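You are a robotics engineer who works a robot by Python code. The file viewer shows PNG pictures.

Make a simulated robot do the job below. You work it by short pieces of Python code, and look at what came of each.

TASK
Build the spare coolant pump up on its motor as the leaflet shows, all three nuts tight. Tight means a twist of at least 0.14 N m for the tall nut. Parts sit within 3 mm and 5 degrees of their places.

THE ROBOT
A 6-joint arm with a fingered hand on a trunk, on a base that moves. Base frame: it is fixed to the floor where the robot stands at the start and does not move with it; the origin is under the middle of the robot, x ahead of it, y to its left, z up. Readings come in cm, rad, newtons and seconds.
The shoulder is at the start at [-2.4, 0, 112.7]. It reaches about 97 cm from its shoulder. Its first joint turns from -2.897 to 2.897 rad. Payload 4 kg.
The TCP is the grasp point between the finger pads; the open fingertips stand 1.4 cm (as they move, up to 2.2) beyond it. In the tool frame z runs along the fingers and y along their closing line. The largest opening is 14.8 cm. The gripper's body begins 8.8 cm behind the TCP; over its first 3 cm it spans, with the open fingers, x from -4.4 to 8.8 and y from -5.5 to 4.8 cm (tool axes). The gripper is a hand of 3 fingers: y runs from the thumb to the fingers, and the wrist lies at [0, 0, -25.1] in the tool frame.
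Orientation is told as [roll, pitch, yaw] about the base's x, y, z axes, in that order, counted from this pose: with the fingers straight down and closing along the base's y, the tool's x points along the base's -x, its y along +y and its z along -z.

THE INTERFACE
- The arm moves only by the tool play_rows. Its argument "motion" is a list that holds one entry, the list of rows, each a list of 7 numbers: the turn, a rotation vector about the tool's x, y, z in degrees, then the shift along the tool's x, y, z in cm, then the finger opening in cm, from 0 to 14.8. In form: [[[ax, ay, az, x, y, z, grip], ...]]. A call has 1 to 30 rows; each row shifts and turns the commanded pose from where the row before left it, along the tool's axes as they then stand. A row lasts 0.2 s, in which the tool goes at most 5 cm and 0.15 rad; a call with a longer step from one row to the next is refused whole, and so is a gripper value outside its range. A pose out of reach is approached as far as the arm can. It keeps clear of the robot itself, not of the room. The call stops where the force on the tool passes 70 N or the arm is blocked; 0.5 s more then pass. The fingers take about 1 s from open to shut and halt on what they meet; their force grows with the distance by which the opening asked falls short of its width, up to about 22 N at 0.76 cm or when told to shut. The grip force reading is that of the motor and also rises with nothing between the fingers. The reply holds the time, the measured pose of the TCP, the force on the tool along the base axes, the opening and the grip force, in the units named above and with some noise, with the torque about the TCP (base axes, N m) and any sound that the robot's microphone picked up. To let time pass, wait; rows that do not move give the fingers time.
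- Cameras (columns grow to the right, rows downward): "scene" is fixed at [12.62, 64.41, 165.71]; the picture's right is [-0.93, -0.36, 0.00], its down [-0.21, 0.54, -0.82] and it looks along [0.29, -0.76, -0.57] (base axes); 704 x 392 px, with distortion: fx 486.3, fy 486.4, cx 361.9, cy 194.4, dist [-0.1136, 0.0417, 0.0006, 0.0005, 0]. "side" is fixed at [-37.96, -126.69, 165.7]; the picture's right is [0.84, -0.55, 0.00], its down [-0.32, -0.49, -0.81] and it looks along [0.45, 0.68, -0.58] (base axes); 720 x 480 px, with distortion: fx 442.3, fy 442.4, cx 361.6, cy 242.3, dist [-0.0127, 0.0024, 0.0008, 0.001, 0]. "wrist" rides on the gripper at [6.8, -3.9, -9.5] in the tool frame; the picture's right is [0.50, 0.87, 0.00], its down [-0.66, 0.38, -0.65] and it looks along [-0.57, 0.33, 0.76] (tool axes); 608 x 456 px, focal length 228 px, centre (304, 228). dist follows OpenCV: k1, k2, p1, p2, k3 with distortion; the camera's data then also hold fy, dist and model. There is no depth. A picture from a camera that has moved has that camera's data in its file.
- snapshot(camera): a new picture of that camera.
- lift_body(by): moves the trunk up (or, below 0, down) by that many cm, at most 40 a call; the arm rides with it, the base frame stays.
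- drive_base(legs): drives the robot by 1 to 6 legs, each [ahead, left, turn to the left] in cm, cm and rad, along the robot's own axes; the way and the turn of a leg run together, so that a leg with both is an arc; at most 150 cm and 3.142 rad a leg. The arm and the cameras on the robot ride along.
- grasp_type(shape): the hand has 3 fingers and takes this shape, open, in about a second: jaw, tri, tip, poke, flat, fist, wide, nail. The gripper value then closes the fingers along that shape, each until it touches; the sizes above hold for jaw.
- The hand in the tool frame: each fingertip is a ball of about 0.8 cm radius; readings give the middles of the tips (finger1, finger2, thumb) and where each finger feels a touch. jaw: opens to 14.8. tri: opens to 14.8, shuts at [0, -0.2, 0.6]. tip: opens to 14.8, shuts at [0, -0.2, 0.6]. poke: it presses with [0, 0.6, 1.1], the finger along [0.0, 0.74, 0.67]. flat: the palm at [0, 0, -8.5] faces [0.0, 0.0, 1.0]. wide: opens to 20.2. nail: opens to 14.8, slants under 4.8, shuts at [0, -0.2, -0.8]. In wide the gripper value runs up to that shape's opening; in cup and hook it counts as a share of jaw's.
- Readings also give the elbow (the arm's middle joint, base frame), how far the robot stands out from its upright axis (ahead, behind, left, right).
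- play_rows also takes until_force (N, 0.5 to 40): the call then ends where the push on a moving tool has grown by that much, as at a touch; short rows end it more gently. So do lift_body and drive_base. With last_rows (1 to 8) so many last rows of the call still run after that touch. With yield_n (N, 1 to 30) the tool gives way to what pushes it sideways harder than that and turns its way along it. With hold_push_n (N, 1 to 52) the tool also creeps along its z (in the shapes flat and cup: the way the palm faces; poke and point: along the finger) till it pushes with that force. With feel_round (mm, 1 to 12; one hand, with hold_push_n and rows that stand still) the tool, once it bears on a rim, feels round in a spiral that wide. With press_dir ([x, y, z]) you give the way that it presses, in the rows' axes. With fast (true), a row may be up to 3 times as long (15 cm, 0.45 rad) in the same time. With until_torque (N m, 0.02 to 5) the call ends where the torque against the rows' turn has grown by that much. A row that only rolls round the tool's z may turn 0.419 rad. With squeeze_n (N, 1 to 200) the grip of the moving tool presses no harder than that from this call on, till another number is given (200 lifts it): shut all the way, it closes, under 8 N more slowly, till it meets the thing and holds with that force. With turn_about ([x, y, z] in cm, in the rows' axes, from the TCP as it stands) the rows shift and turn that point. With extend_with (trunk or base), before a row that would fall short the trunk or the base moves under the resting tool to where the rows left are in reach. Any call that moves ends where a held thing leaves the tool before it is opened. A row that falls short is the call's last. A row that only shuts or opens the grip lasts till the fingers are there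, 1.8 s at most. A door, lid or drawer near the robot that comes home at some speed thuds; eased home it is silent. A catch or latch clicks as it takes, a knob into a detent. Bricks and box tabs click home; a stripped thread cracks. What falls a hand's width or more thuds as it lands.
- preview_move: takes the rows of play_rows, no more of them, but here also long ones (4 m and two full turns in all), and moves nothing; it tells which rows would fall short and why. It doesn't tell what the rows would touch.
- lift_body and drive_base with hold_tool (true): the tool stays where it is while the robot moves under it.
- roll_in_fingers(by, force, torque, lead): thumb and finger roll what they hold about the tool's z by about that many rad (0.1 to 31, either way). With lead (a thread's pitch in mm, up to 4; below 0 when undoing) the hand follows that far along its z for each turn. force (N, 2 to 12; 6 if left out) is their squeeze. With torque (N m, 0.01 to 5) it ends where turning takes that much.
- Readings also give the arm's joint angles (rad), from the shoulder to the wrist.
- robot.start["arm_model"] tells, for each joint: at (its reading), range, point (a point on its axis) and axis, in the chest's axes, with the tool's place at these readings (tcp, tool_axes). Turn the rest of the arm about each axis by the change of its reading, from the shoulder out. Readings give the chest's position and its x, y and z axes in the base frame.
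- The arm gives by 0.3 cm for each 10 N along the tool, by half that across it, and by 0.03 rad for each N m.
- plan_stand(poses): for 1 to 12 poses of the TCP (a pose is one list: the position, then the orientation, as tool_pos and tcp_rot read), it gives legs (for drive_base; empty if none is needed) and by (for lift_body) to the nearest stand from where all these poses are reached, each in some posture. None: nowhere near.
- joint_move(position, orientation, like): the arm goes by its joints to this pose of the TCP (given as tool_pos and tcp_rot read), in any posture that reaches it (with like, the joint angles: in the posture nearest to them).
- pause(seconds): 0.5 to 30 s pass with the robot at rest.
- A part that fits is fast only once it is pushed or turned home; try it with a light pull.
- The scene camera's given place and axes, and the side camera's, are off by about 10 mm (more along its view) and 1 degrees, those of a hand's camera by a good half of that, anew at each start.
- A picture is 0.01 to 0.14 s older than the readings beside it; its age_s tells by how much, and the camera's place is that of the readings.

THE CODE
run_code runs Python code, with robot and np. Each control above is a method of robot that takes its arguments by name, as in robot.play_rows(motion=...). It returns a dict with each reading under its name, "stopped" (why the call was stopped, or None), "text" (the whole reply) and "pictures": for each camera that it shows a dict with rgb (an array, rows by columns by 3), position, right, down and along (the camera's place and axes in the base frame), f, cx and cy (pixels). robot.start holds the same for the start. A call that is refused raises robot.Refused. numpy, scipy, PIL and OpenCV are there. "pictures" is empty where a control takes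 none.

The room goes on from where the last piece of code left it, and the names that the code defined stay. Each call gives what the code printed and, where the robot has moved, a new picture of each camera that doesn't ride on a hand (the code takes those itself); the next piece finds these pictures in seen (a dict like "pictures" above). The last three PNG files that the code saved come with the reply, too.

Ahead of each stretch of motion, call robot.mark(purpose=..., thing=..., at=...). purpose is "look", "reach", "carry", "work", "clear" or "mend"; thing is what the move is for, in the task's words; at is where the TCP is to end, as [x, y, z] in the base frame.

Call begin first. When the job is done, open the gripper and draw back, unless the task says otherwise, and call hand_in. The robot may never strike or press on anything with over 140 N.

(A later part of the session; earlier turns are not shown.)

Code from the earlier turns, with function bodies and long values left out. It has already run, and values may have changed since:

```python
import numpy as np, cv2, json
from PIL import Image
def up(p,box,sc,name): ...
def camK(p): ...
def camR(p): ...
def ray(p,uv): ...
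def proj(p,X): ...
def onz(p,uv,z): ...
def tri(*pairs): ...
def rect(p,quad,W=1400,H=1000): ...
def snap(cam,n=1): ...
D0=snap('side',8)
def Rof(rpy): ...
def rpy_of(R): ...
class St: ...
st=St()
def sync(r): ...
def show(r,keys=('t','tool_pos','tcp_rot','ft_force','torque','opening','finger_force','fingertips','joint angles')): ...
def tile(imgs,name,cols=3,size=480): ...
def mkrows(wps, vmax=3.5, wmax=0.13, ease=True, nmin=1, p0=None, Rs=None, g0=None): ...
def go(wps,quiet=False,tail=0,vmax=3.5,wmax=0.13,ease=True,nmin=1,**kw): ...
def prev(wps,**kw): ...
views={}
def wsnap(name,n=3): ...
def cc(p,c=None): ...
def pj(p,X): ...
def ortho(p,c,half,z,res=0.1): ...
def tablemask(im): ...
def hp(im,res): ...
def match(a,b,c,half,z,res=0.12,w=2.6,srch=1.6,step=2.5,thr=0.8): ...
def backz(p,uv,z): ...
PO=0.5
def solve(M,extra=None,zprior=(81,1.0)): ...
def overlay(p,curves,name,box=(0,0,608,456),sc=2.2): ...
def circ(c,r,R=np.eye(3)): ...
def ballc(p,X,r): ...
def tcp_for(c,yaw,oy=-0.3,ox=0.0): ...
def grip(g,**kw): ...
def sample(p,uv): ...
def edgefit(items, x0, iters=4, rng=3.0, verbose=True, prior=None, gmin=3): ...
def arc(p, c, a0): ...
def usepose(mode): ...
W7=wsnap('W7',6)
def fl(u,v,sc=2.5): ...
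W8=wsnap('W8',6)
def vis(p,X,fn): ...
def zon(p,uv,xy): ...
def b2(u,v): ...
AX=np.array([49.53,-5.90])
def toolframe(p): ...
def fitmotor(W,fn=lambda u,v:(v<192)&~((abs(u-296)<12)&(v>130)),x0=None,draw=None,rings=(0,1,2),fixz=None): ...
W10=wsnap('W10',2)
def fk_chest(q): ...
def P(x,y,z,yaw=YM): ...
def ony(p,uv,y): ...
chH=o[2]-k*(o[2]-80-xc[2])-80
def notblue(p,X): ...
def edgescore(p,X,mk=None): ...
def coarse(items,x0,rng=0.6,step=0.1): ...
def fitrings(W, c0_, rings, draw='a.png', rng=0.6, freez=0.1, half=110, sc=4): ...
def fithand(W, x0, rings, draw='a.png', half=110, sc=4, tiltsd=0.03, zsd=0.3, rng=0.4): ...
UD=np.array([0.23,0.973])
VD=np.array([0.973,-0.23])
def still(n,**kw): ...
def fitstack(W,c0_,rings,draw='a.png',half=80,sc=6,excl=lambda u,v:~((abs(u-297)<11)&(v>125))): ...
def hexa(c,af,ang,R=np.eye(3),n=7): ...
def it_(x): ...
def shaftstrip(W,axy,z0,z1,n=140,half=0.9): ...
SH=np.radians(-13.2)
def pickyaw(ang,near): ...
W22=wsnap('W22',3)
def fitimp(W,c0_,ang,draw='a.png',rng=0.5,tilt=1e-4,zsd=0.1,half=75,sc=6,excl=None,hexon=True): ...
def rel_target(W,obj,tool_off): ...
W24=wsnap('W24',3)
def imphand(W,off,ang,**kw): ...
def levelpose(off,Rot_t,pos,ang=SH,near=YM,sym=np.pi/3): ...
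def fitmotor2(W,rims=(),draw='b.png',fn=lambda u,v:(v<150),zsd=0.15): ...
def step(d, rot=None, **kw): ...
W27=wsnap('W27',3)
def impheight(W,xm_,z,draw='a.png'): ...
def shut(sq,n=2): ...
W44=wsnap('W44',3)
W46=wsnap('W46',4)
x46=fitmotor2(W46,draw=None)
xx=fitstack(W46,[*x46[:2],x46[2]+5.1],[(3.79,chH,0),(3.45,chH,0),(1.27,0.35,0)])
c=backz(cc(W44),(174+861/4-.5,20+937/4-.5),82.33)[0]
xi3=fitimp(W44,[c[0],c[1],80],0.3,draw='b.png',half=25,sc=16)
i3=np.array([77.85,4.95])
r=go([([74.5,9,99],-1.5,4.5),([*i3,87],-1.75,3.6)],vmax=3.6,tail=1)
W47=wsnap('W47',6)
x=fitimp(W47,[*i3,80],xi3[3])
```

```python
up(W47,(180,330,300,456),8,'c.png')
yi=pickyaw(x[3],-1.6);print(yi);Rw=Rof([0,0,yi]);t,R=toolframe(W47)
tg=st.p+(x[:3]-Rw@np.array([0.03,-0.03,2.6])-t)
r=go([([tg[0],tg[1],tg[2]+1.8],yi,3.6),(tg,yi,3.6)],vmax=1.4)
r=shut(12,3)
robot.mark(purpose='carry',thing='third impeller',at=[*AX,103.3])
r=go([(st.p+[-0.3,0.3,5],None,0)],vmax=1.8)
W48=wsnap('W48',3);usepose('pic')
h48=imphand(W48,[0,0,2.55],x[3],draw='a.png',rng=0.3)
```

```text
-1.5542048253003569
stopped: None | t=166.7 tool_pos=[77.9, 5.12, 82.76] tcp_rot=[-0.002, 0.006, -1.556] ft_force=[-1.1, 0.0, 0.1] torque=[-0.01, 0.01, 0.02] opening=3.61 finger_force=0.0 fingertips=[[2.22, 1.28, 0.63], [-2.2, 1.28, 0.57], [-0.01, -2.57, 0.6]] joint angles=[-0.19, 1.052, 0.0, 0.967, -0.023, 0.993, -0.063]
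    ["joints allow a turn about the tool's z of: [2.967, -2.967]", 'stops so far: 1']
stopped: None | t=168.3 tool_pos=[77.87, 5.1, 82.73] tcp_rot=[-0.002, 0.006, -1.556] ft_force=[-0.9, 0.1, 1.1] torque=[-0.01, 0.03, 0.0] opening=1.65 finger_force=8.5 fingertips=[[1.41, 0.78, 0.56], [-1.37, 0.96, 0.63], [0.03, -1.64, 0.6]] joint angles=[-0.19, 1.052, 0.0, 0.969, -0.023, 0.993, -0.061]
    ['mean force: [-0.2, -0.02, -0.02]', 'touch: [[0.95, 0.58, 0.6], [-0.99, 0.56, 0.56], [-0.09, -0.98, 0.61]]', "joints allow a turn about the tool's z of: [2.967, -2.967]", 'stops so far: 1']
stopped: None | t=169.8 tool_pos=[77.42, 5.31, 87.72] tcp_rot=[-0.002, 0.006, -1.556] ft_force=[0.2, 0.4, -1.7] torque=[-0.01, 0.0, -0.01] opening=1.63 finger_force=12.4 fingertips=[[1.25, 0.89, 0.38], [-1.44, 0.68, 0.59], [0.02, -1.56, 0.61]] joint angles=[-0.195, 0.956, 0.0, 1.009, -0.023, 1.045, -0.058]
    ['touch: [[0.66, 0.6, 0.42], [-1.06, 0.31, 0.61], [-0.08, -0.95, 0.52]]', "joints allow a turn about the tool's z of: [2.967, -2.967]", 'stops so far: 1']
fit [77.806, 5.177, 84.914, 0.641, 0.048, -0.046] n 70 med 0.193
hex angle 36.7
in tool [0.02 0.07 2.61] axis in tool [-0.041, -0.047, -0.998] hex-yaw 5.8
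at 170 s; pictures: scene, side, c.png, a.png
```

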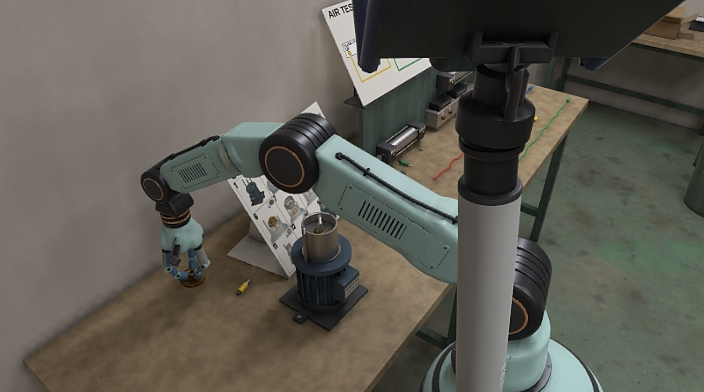

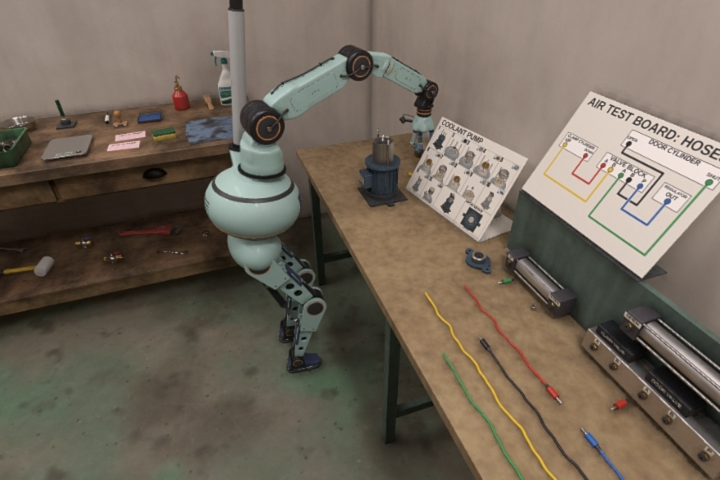

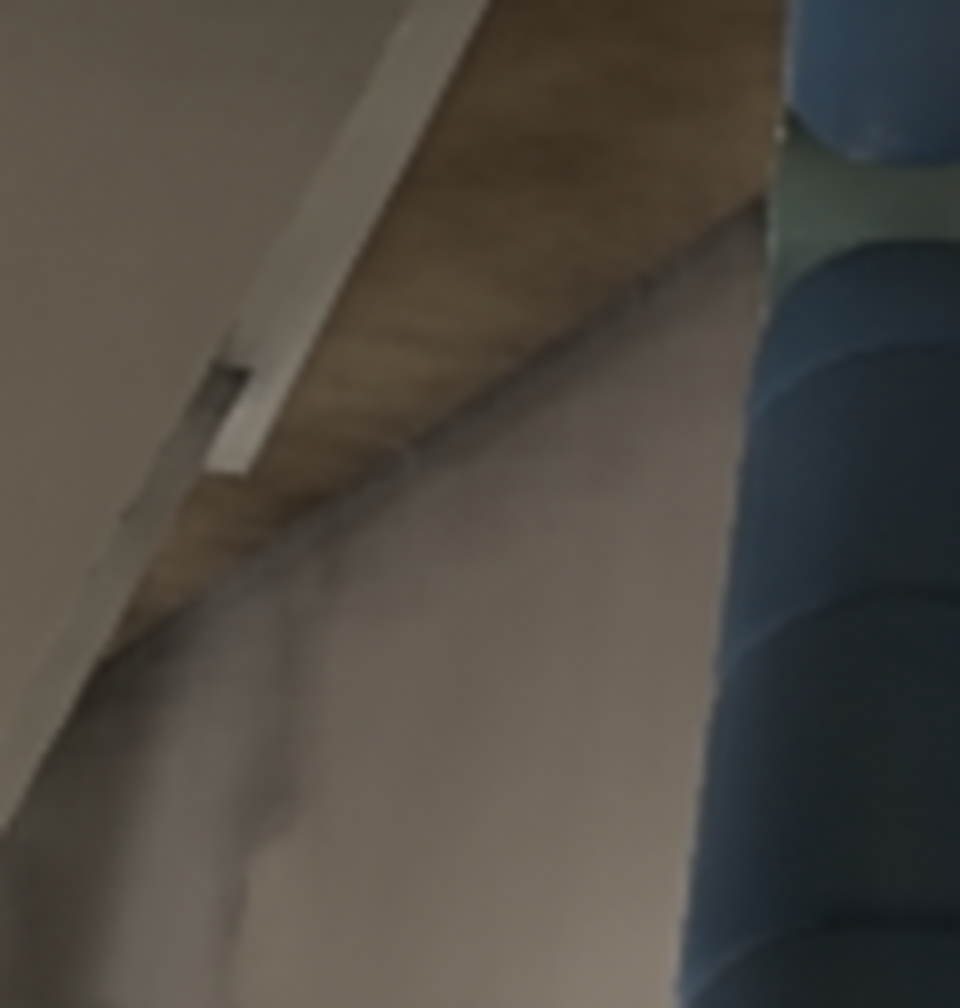

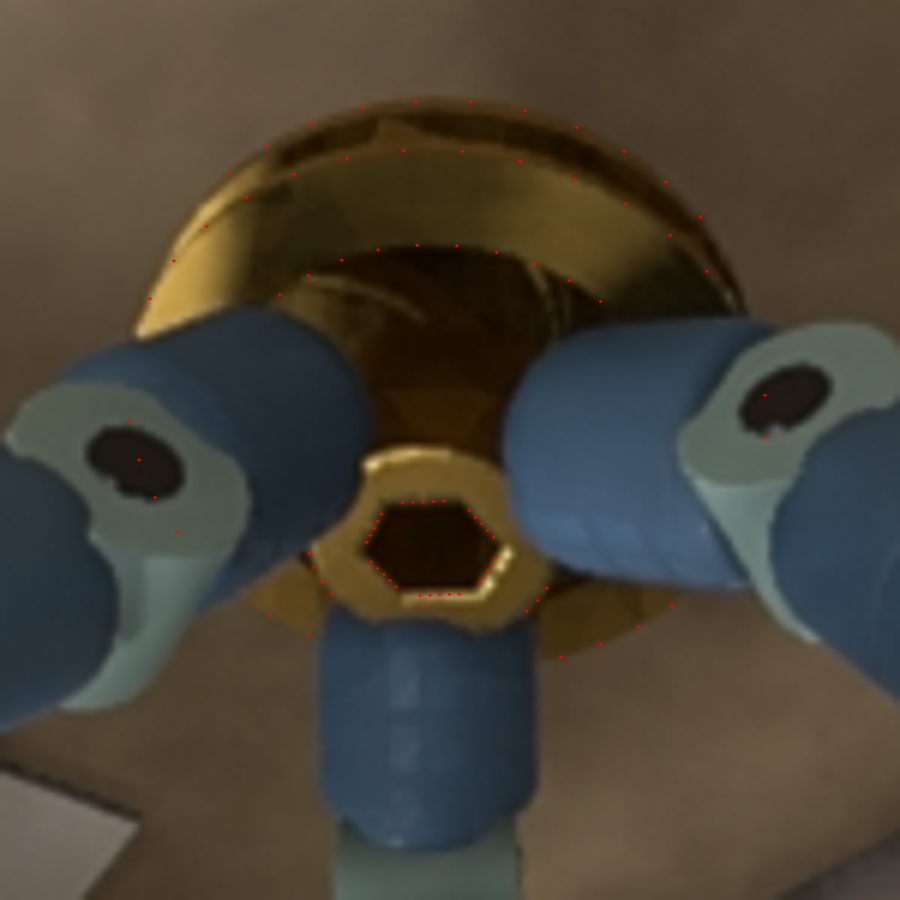

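```python
W49=wsnap('W49',3);usepose('pic')
h49=imphand(W49,h48[0],h48[2][3],draw='a.png',rng=0)
p=cc(W49);t,R=toolframe(W49)
def onplane(p,t,R,uv,nrm,dist):
    v=np.array([(uv[0]+PO-p['cx'])/p['f'],(uv[1]+PO-p['cy'])/p['f'],1])@camR(p); o=R.T@(p['position']-t); v=R.T@v
    return o+v*(dist-o@nrm)/(v@nrm)
up(W49,(60,100,330,330),5,'b.png')
```

```text
fit [77.808, 5.17, 84.904, 0.636, 0.047, -0.045] n 72 med 0.143
hex angle 36.4
in tool [0.02 0.08 2.62] axis in tool [-0.04, -0.046, -0.998] hex-yaw 5.5
at 170 s; pictures: a.png, b.png
```

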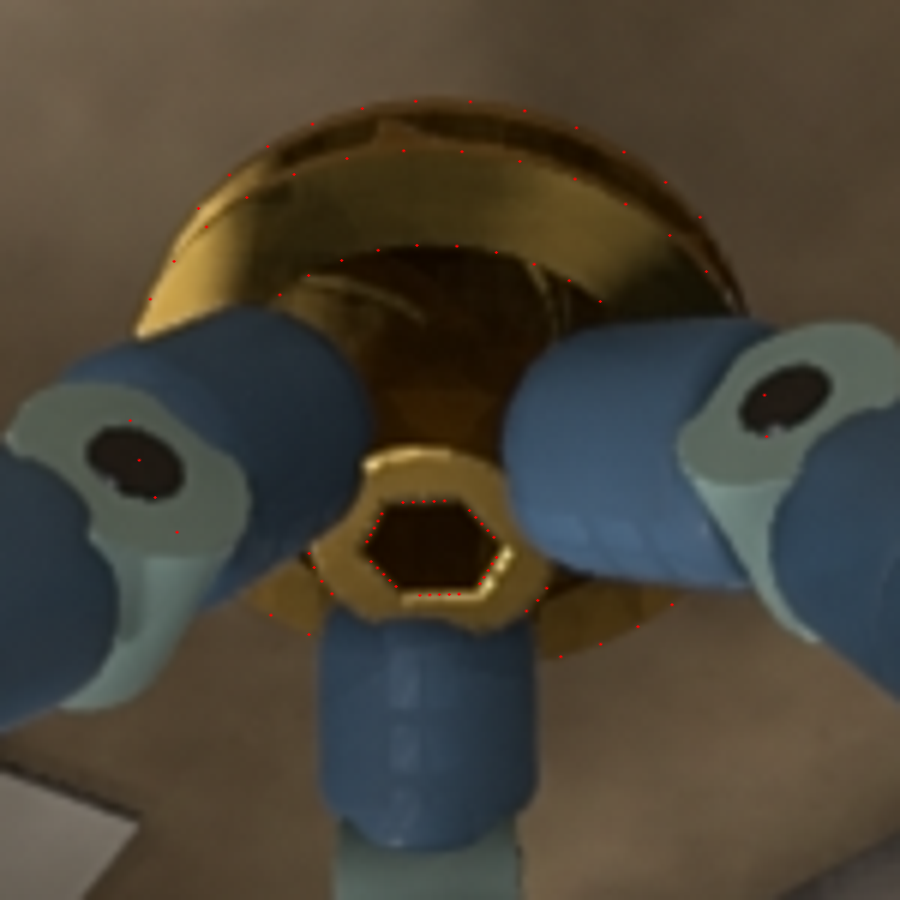

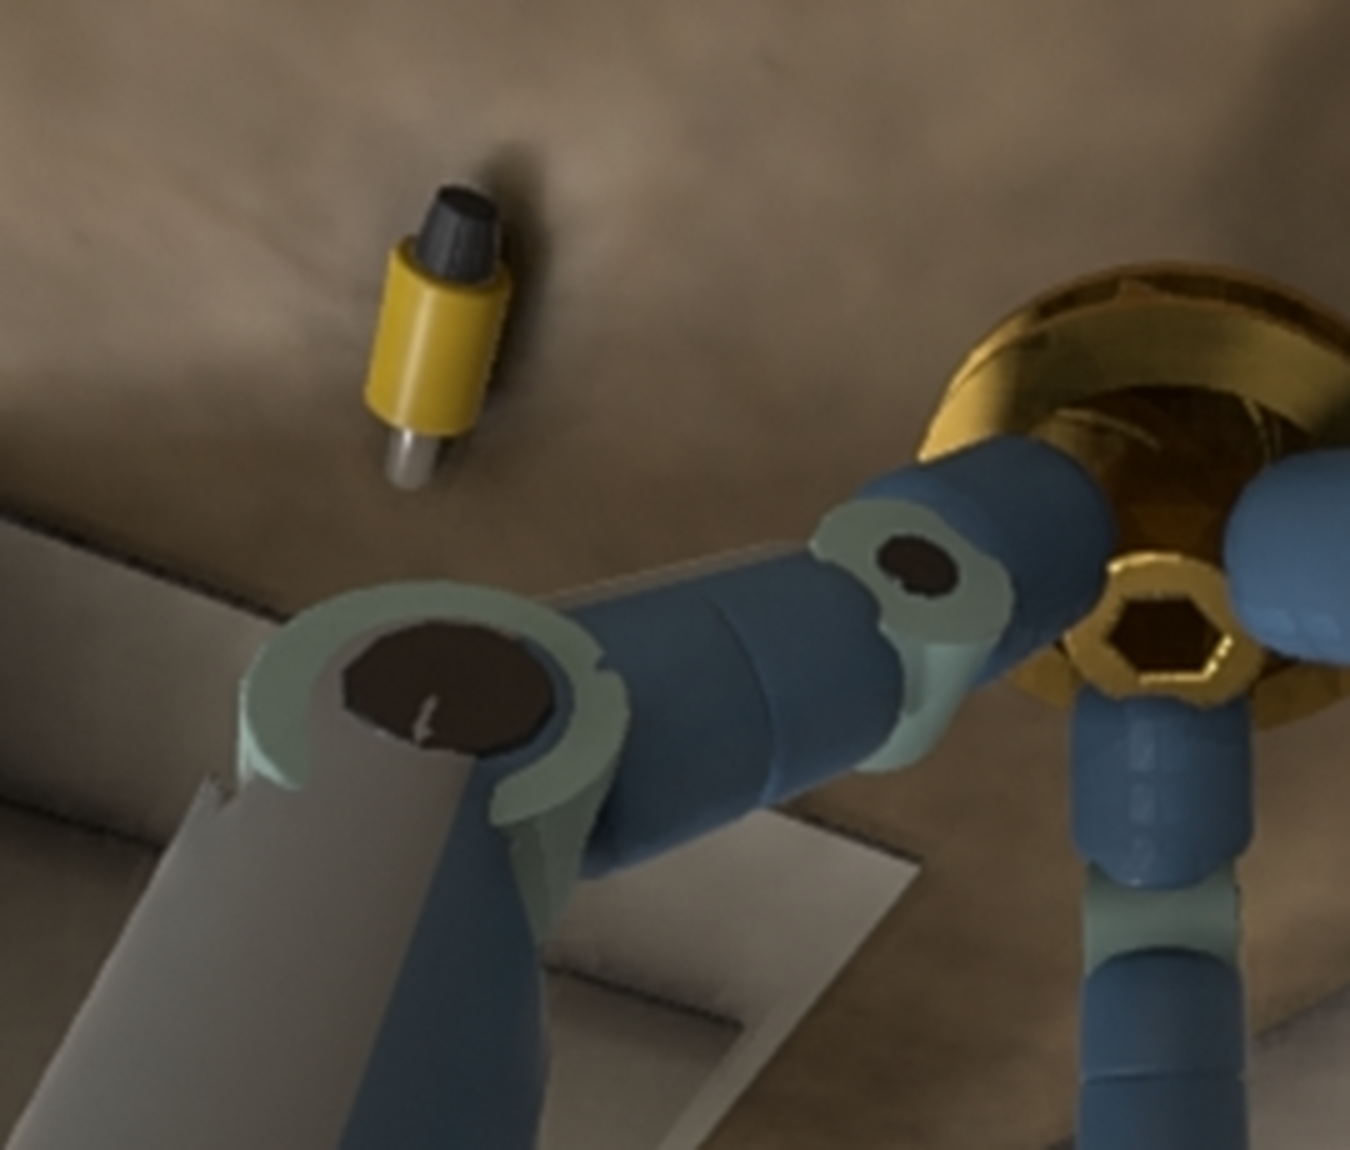

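```python
def b5(u,v): return (60+(u+.5)/5-.5,100+(v+.5)/5-.5)
nx=np.array([1.,0,0])
print('DIP',onplane(p,t,R,b5(917,565),nx,0.95),'edge',onplane(p,t,R,b5(810,545),nx,0.95))
print('PIP',onplane(p,t,R,b5(448,688),nx,1.15),'edge',onplane(p,t,R,b5(243,700),nx,1.15),onplane(p,t,R,b5(380,585),nx,1.15))
print('mid',onplane(p,t,R,b5(680,562),nx,0.5))
for near in (-0.33,-1.38):
    tp,Rt=levelpose(h49[0],h49[1],[49.58,-5.93,101.0],near=near)
    for sgn in (1,-1):
        S=np.array([*(np.array([49.58,-5.93])+sgn*4.92*UD),104.3]); q=Rt.T@(S-tp)
        print(np.round(rpy_of(Rt),2),'stud top in tool',q,'r',np.hypot(*q[:2]).round(2),'ang',np.degrees(np.arctan2(q[1],q[0])).round(0))
```

```text
DIP [ 0.95 -2.67 -1.41] edge [ 0.95 -3.44 -1.67]
PIP [ 1.15 -4.77 -4.07] edge [ 1.15 -5.45 -4.51] [ 1.15 -5.34 -3.57]
mid [ 0.5  -4.2  -1.86]
[-0.05 -0.04 -0.33] stud top in tool [ 0.34  4.82 -0.91] r 4.83 ang 86.0
[-0.05 -0.04 -0.33] stud top in tool [-0.57 -4.97 -0.43] r 5.0 ang -97.0
[-0.05 -0.04 -1.37] stud top in tool [ 4.35  1.97 -0.94] r 4.77 ang 24.0
[-0.05 -0.04 -1.37] stud top in tool [-4.58 -2.12 -0.4 ] r 5.05 ang -155.0
at 170 s; pictures: none, as the robot has not moved
```

```python
tp,Rt=levelpose(h49[0],h49[1],[49.58,-5.93,105.6],near=-0.33);print(tp,rpy_of(Rt))
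r=go([([69,5.5,101],-1.15,0),([57,-0.5,109.2],-0.6,0),(tp,Rt,0)],vmax=3.4,tail=1)
W50=wsnap('W50',3);usepose('pic')
h50=imphand(W50,h49[0],SH,draw='a.png',rng=0.2)
x50=fitmotor2(W50,rims=((3.79,7.56),(3.45,7.56)),fn=lambda u,v:v<140)
d=h50[2][:3]-x50;print('part-motor',d,d[:2]@UD,d[:2]@VD)
```

```text
[ 49.51  -5.86 108.22] [-0.05 -0.04 -0.33]
stopped: None | t=173.2 tool_pos=[49.57, -5.58, 108.34] tcp_rot=[-0.048, -0.042, -0.322] ft_force=[-0.4, 0.7, -1.1] torque=[0.01, 0.0, -0.04] opening=1.62 finger_force=11.8 fingertips=[[1.42, 0.71, 0.55], [-1.26, 0.72, 0.58], [0.02, -1.56, 0.61]] joint angles=[0.089, 0.014, 0.0, 2.009, -0.044, 0.946, -1.557]
    ['touch: [[0.9, 0.5, 0.56], [-0.8, 0.53, 0.52], [0.13, -0.93, 0.54]]', "joints allow a turn about the tool's z of: [4.538, -1.396]", 'stops so far: 1']
fit [49.46, -5.921, 105.585, -0.15, -0.029, -0.035] n 65 med 0.197
hex angle 51.4
in tool [0.06 0.05 2.62] axis in tool [0.003, -0.033, -0.999] hex-yaw 9.9
fit [49.489, -6.043, 94.586] n 49 med 0.203
part-motor [-0.03  0.12 11.  ] 0.11155967301569136 -0.05686862601110178
at 173 s; pictures: scene, side, a.png, b.png
```

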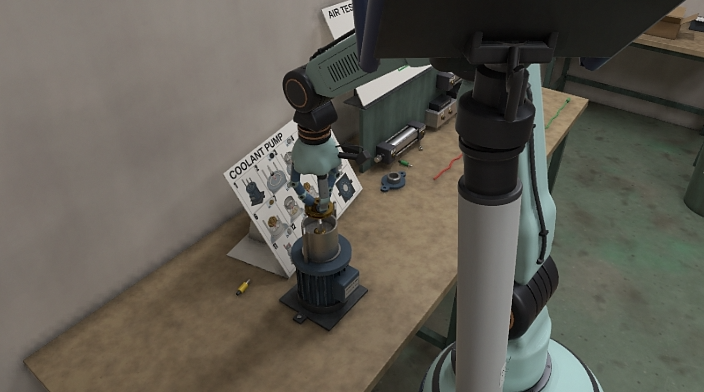

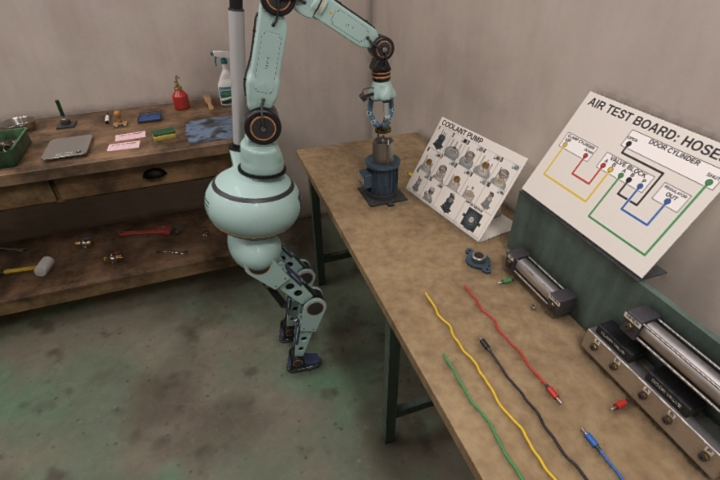

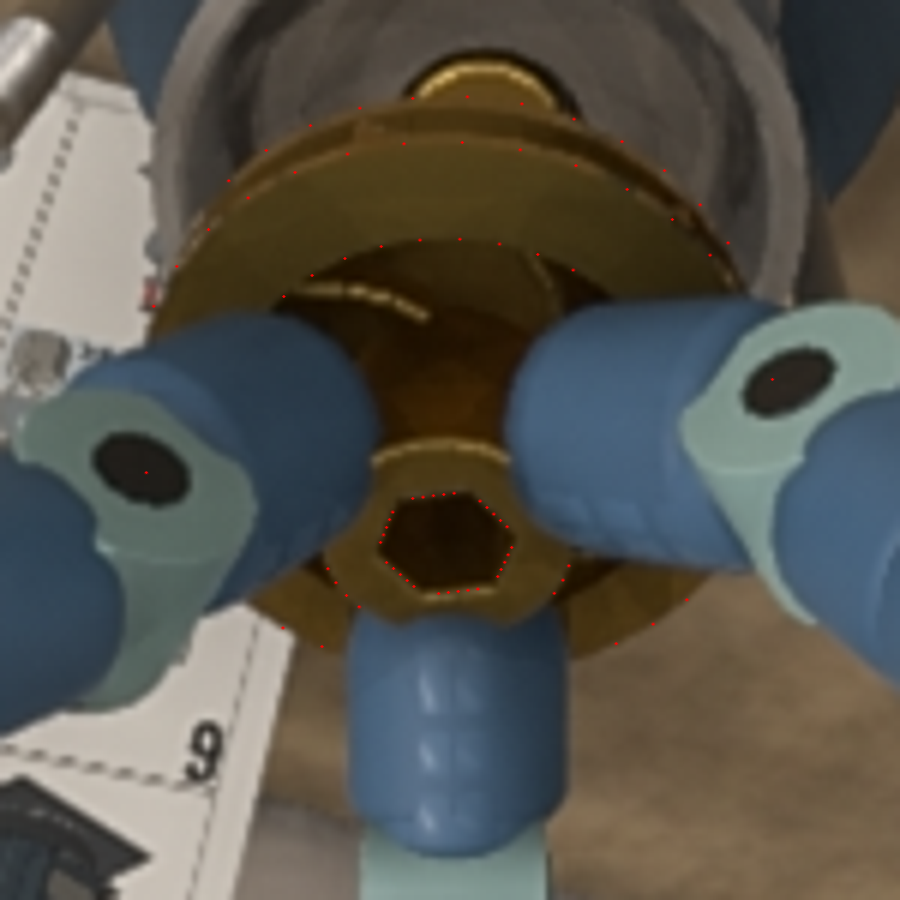

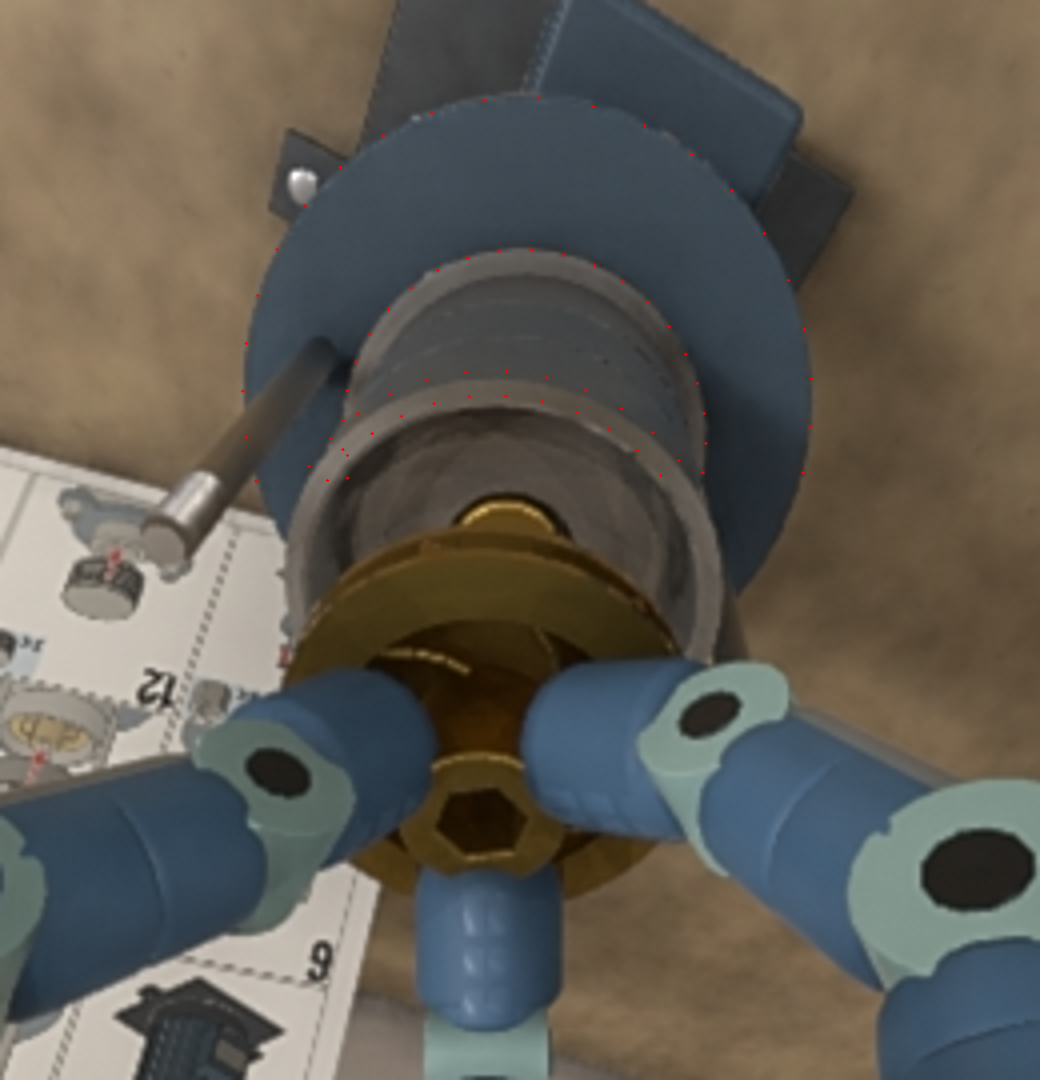

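```python
x50=fitmotor2(W50,rims=(),fn=lambda u,v:v<140,draw=None); d=h50[2][:3]-x50;print('part-motor',d)
def relevel(W,h,target,near):
    # command so that the held part gets level and to target, from the pose seen in picture W
    t,R=toolframe(W); tp,Rt=levelpose(h[0],h[1],target,near=near)
    return st.p+(tp-t),(Rt@R.T)@st.R
tp,Rt=relevel(W50,h50,x50+[0,0,9.9],-0.4)
r=go([(tp,Rt,0)],vmax=0.5,wmax=0.04,tail=1)
W51=wsnap('W51',3);usepose('pic')
h51=imphand(W51,h50[0],SH,draw='a.png',rng=0)
x51=fitmotor2(W51,rims=(),fn=lambda u,v:v<140)
d=h51[2][:3]-x51;print('part-motor',d,d[:2]@UD,d[:2]@VD)
```

```text
fit [49.483, -6.04, 94.531] n 42 med 0.179
part-motor [-0.02  0.12 11.05]
stopped: None | t=174.3 tool_pos=[49.7, -6.04, 107.14] tcp_rot=[-0.029, 0.001, -0.409] ft_force=[-0.1, 0.1, -0.7] torque=[-0.04, -0.02, -0.01] opening=1.65 finger_force=11.9 fingertips=[[1.33, 0.81, 0.48], [-1.25, 0.81, 0.52], [0.05, -1.42, 0.47]] joint angles=[0.106, 0.065, 0.0, 1.979, -0.019, 0.97, -1.504]
    ['touch: [[0.81, 0.58, 0.48], [-0.88, 0.51, 0.52], [0.17, -0.9, 0.41]]', "joints allow a turn about the tool's z of: [4.538, -1.396]", 'stops so far: 1']
fit [49.796, -6.124, 104.496, -0.241, 0.001, 0.012] n 66 med 0.189
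hex angle 46.2
in tool [0.05 0.07 2.62] axis in tool [-0.008, -0.029, -0.999] hex-yaw 9.5
fit [49.611, -6.012, 94.544] n 40 med 0.111
part-motor [ 0.19 -0.11  9.95] -0.06660082687357469 0.20600241660522906
at 174 s; pictures: scene, side, a.png, b.png
```

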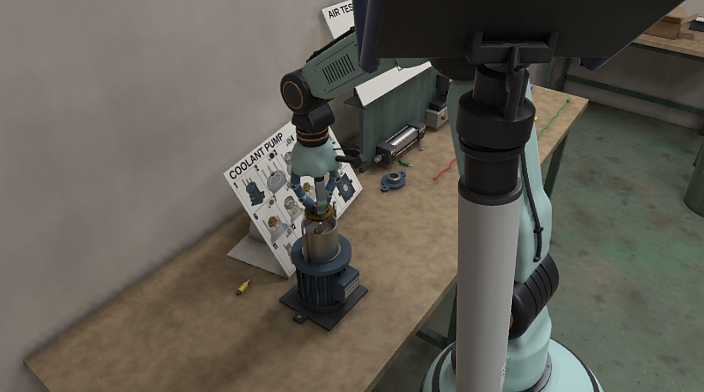

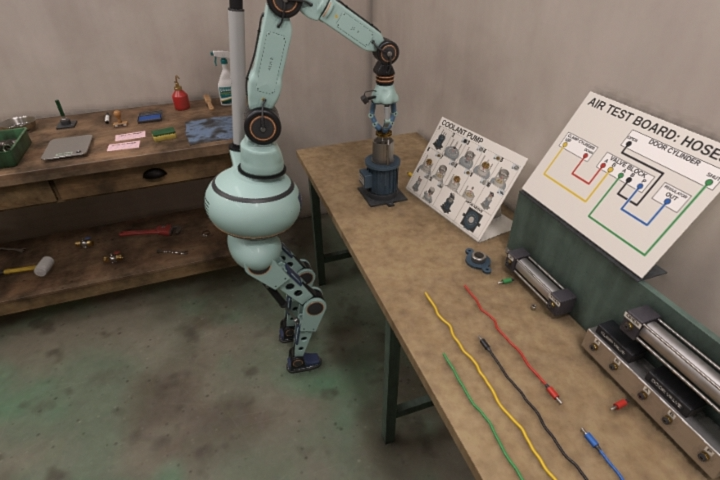

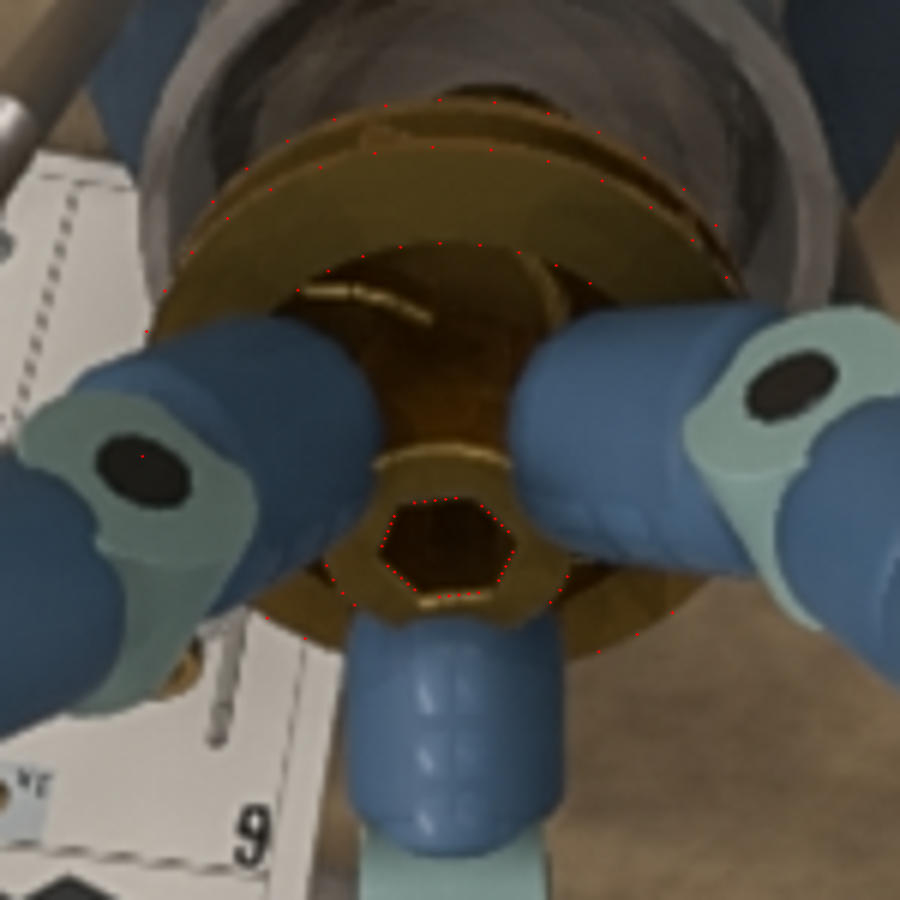

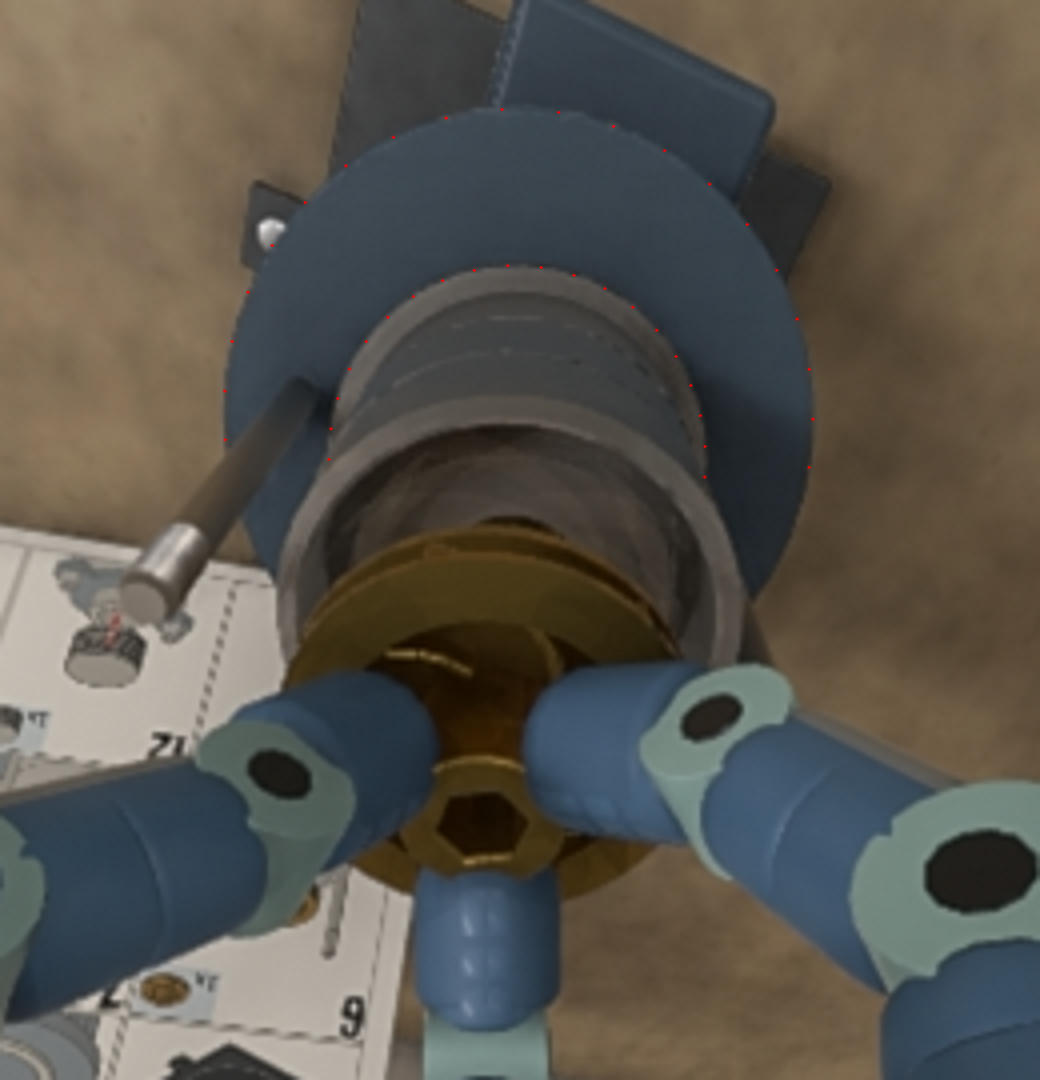

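```python
q=st.p[:2]-d[:2]*0.9;z0=st.p[2]
r=go([([*q,z0-0.15],None,0),([*q,z0-d[2]+6.25],None,0)],vmax=0.3,ease=False,until_force=6)
W52=wsnap('W52',3);usepose('pic');t,R=toolframe(W52);print(t,t+R@h51[0])
up(W52,(194,80,394,280),5,'c.png')
```

```text
stopped: None | t=177.4 tool_pos=[49.58, -5.92, 103.47] tcp_rot=[-0.029, 0.001, -0.407] ft_force=[1.3, 1.4, -0.5] torque=[0.02, -0.04, -0.01] opening=1.69 finger_force=12.0 fingertips=[[1.33, 0.81, 0.48], [-1.25, 0.81, 0.52], [0.05, -1.42, 0.47]] joint angles=[0.105, 0.11, 0.0, 2.039, -0.021, 0.866, -1.501]
    ['touch: [[0.74, 0.66, 0.56], [-0.9, 0.55, 0.45], [0.09, -0.9, 0.43]]', "joints allow a turn about the tool's z of: [4.538, -1.396]", 'stops so far: 1']
[ 49.68  -5.98 103.37] [ 49.62  -5.97 100.75]
at 177 s; pictures: scene, side, c.png
```

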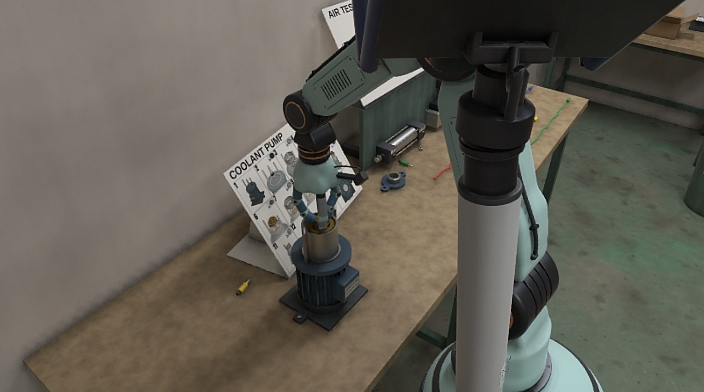

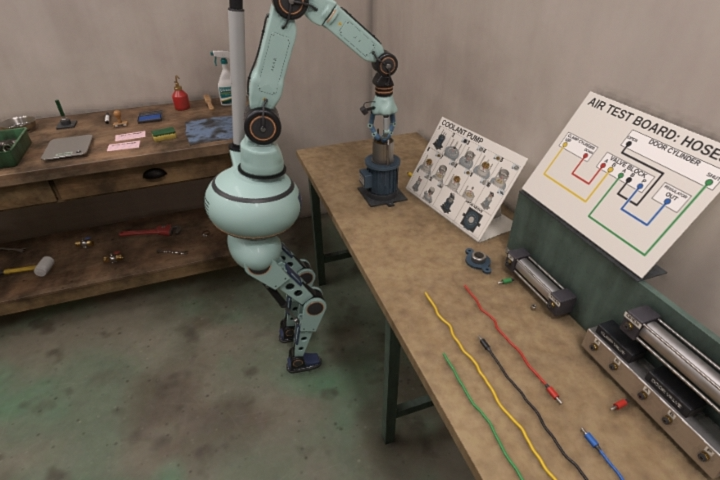

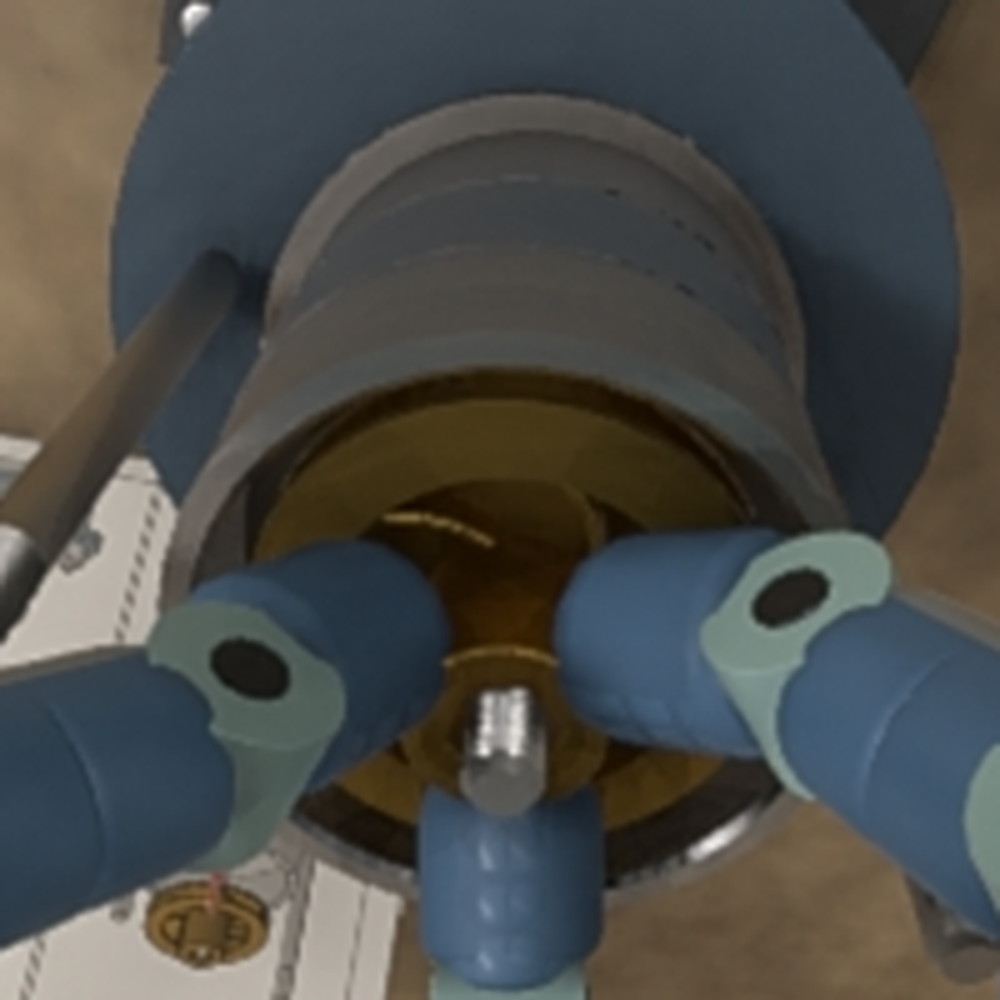

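```python
robot.mark(purpose='clear',thing='third impeller',at=[49.55,-5.9,109.0])
r=grip(2.8)
r=go([([st.p[0],st.p[1],109.0],-0.5,2.8)],vmax=2.5)
W53=wsnap('W53',4);usepose('pic')
x53=fitmotor2(W53,rims=(),draw=None,fn=lambda u,v:v<130)
impheight(W53,x53,5.55)
n1=np.array([47.9,-79.6]);n2=np.array([68.2,-59.3])
ims=[]
for nm,X in (('W29',n1),('W16',n1),('W30',n1),('W7',n2),('W1',n2),('W7',n1)):
    p=cc(views[nm]);uv,dep=pj(p,[*X,80.7]);h=int(round(228.4*2/dep[0]));print(nm,uv,dep,h);ims.append((views[nm],uv[0],h))
tile(ims,'b.png')
```

```text
stopped: None | t=178.6 tool_pos=[49.51, -5.93, 103.43] tcp_rot=[-0.029, 0.001, -0.407] ft_force=[0.7, 0.5, 0.4] torque=[0.01, 0.0, -0.03] opening=2.73 finger_force=0.0 fingertips=[[1.82, 1.12, 0.48], [-1.83, 1.07, 0.54], [-0.01, -2.15, 0.66]] joint angles=[0.106, 0.11, 0.0, 2.039, -0.021, 0.866, -1.503]
    ['mean force: [1.01, 0.67, -0.37]', "joints allow a turn about the tool's z of: [4.538, -1.396]", 'stops so far: 1']
stopped: None | t=179.7 tool_pos=[49.54, -5.71, 109.07] tcp_rot=[0.002, 0.001, -0.5] ft_force=[0.7, 0.3, -0.6] torque=[0.02, 0.01, -0.02] opening=2.8 finger_force=0.0 fingertips=[[1.95, 1.11, 0.62], [-1.94, 1.23, 0.67], [-0.01, -2.15, 0.66]] joint angles=[0.124, 0.035, 0.0, 1.955, 0.021, 1.023, -1.452]
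    ["joints allow a turn about the tool's z of: [4.363, -1.571]", 'stops so far: 1']
fit [49.622, -5.946, 94.515] n 40 med 0.104
fit [49.623, -5.948, 100.195] n 72 med 0.108
impeller over flange [ 0.   -0.    5.68]
W29 [[329.25 302.52]] [25.7] 18
W16 [[391.99 337.21]] [34.52] 13
W30 [[413.72 266.43]] [23.84] 19
W7 [[163.35 269.92]] [54.56] 8
W1 [[364.5  318.63]] [57.5] 8
W7 [[  6.59 221.71]] [44.55] 10
at 180 s; pictures: scene, side, a.png, b.png
```

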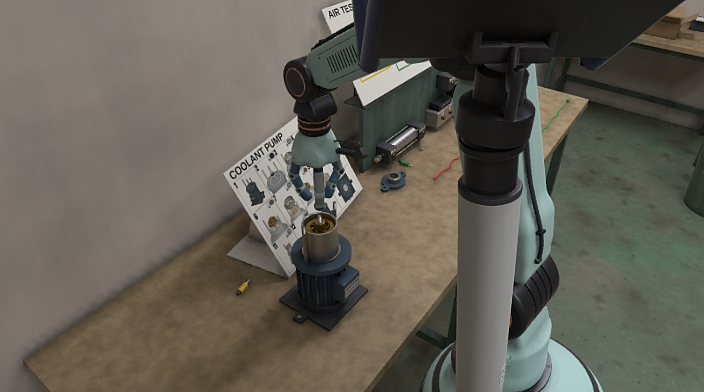

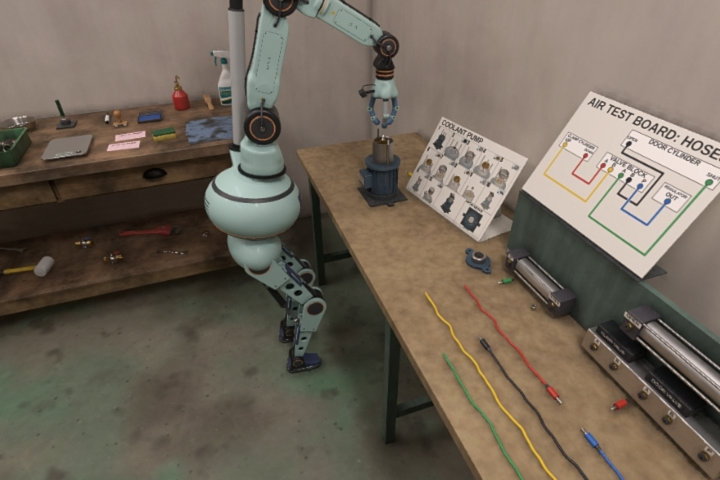

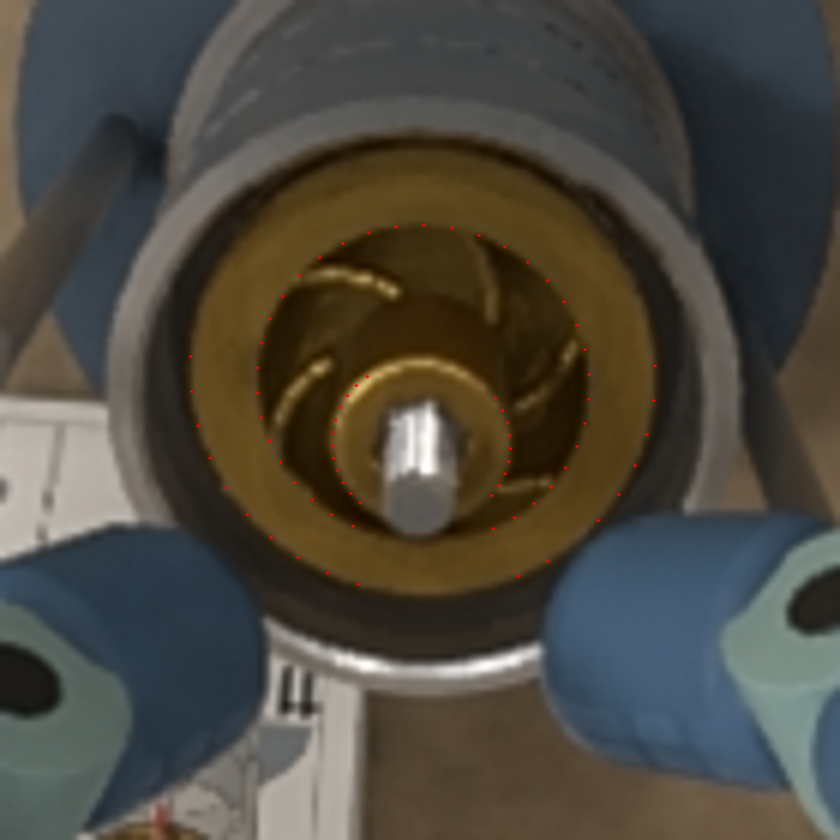

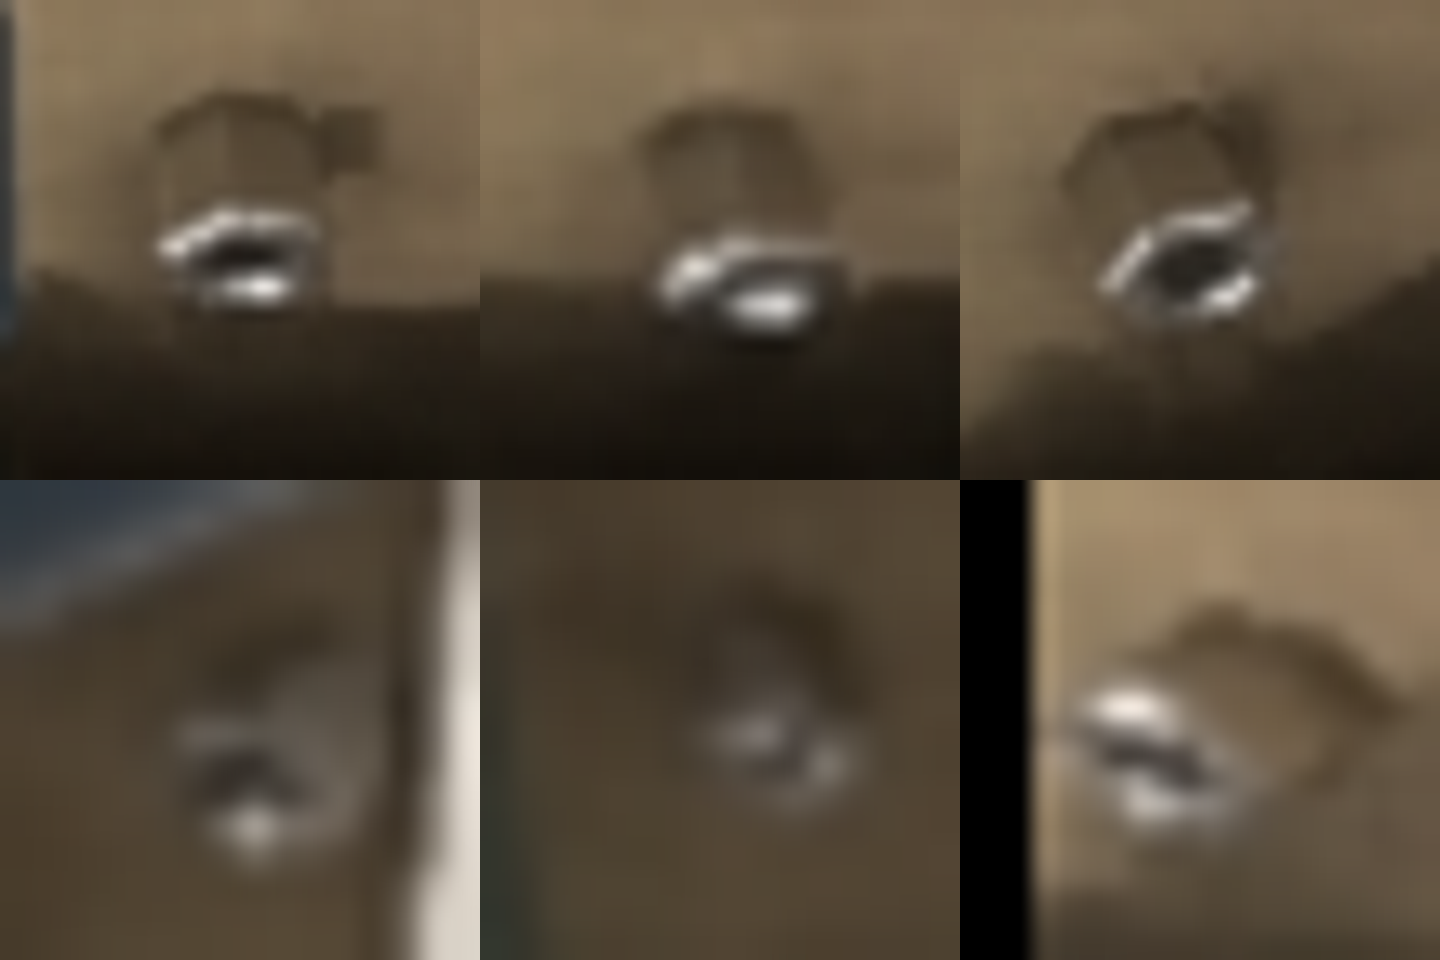

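```python
# leaflet plane from its corners
TL=np.array([76.38,-8.82,105.93])
TR,_=tri((cc(W7),fl(1129,123)),(D0,(528,158.5)));BR=backz(cc(W8),fl(1312,622),80.3)[0];BLp=backz(cc(W22),fl(0,382,2),80.3)[0]
ex=(BR-BLp);ex/=np.linalg.norm(ex);ey=BR-TL;ey-=ex*(ey@ex);Hl=np.linalg.norm(ey);ey/=Hl;Wl=(BR-TL)@ex;print(TR,BR,Wl,Hl)
def leaf(W,u0,u1,v0,v1,res=0.02):
    us=np.arange(u0,u1,res);vs=np.arange(v0,v1,res)
    X=TL+us[None,:,None]*ex+vs[:,None,None]*ey
    uv=pj(cc(W),X.reshape(-1,3))[0].reshape(len(vs),len(us),2).astype(np.float32)
    return cv2.remap(W['rgb'],uv[...,0],uv[...,1],cv2.INTER_CUBIC)
a=np.hstack([leaf(W,24,34,11,21) for W in (W7,W22,W24)])
b=np.hstack([leaf(W,0,10,19.5,29.5) for W in (W27,W46,W50)])
Image.fromarray(np.vstack([a,b])).save('a.png')
Image.fromarray(np.vstack([leaf(W,0,42,0,30,0.04) for W in (W22,W24)])).save('b.png')
```

```text
[ 72.85 -50.43 107.18] [ 57.41 -49.57  80.3 ] 41.72388719062189 30.602050277043936
at 180 s; pictures: a.png, b.png
```

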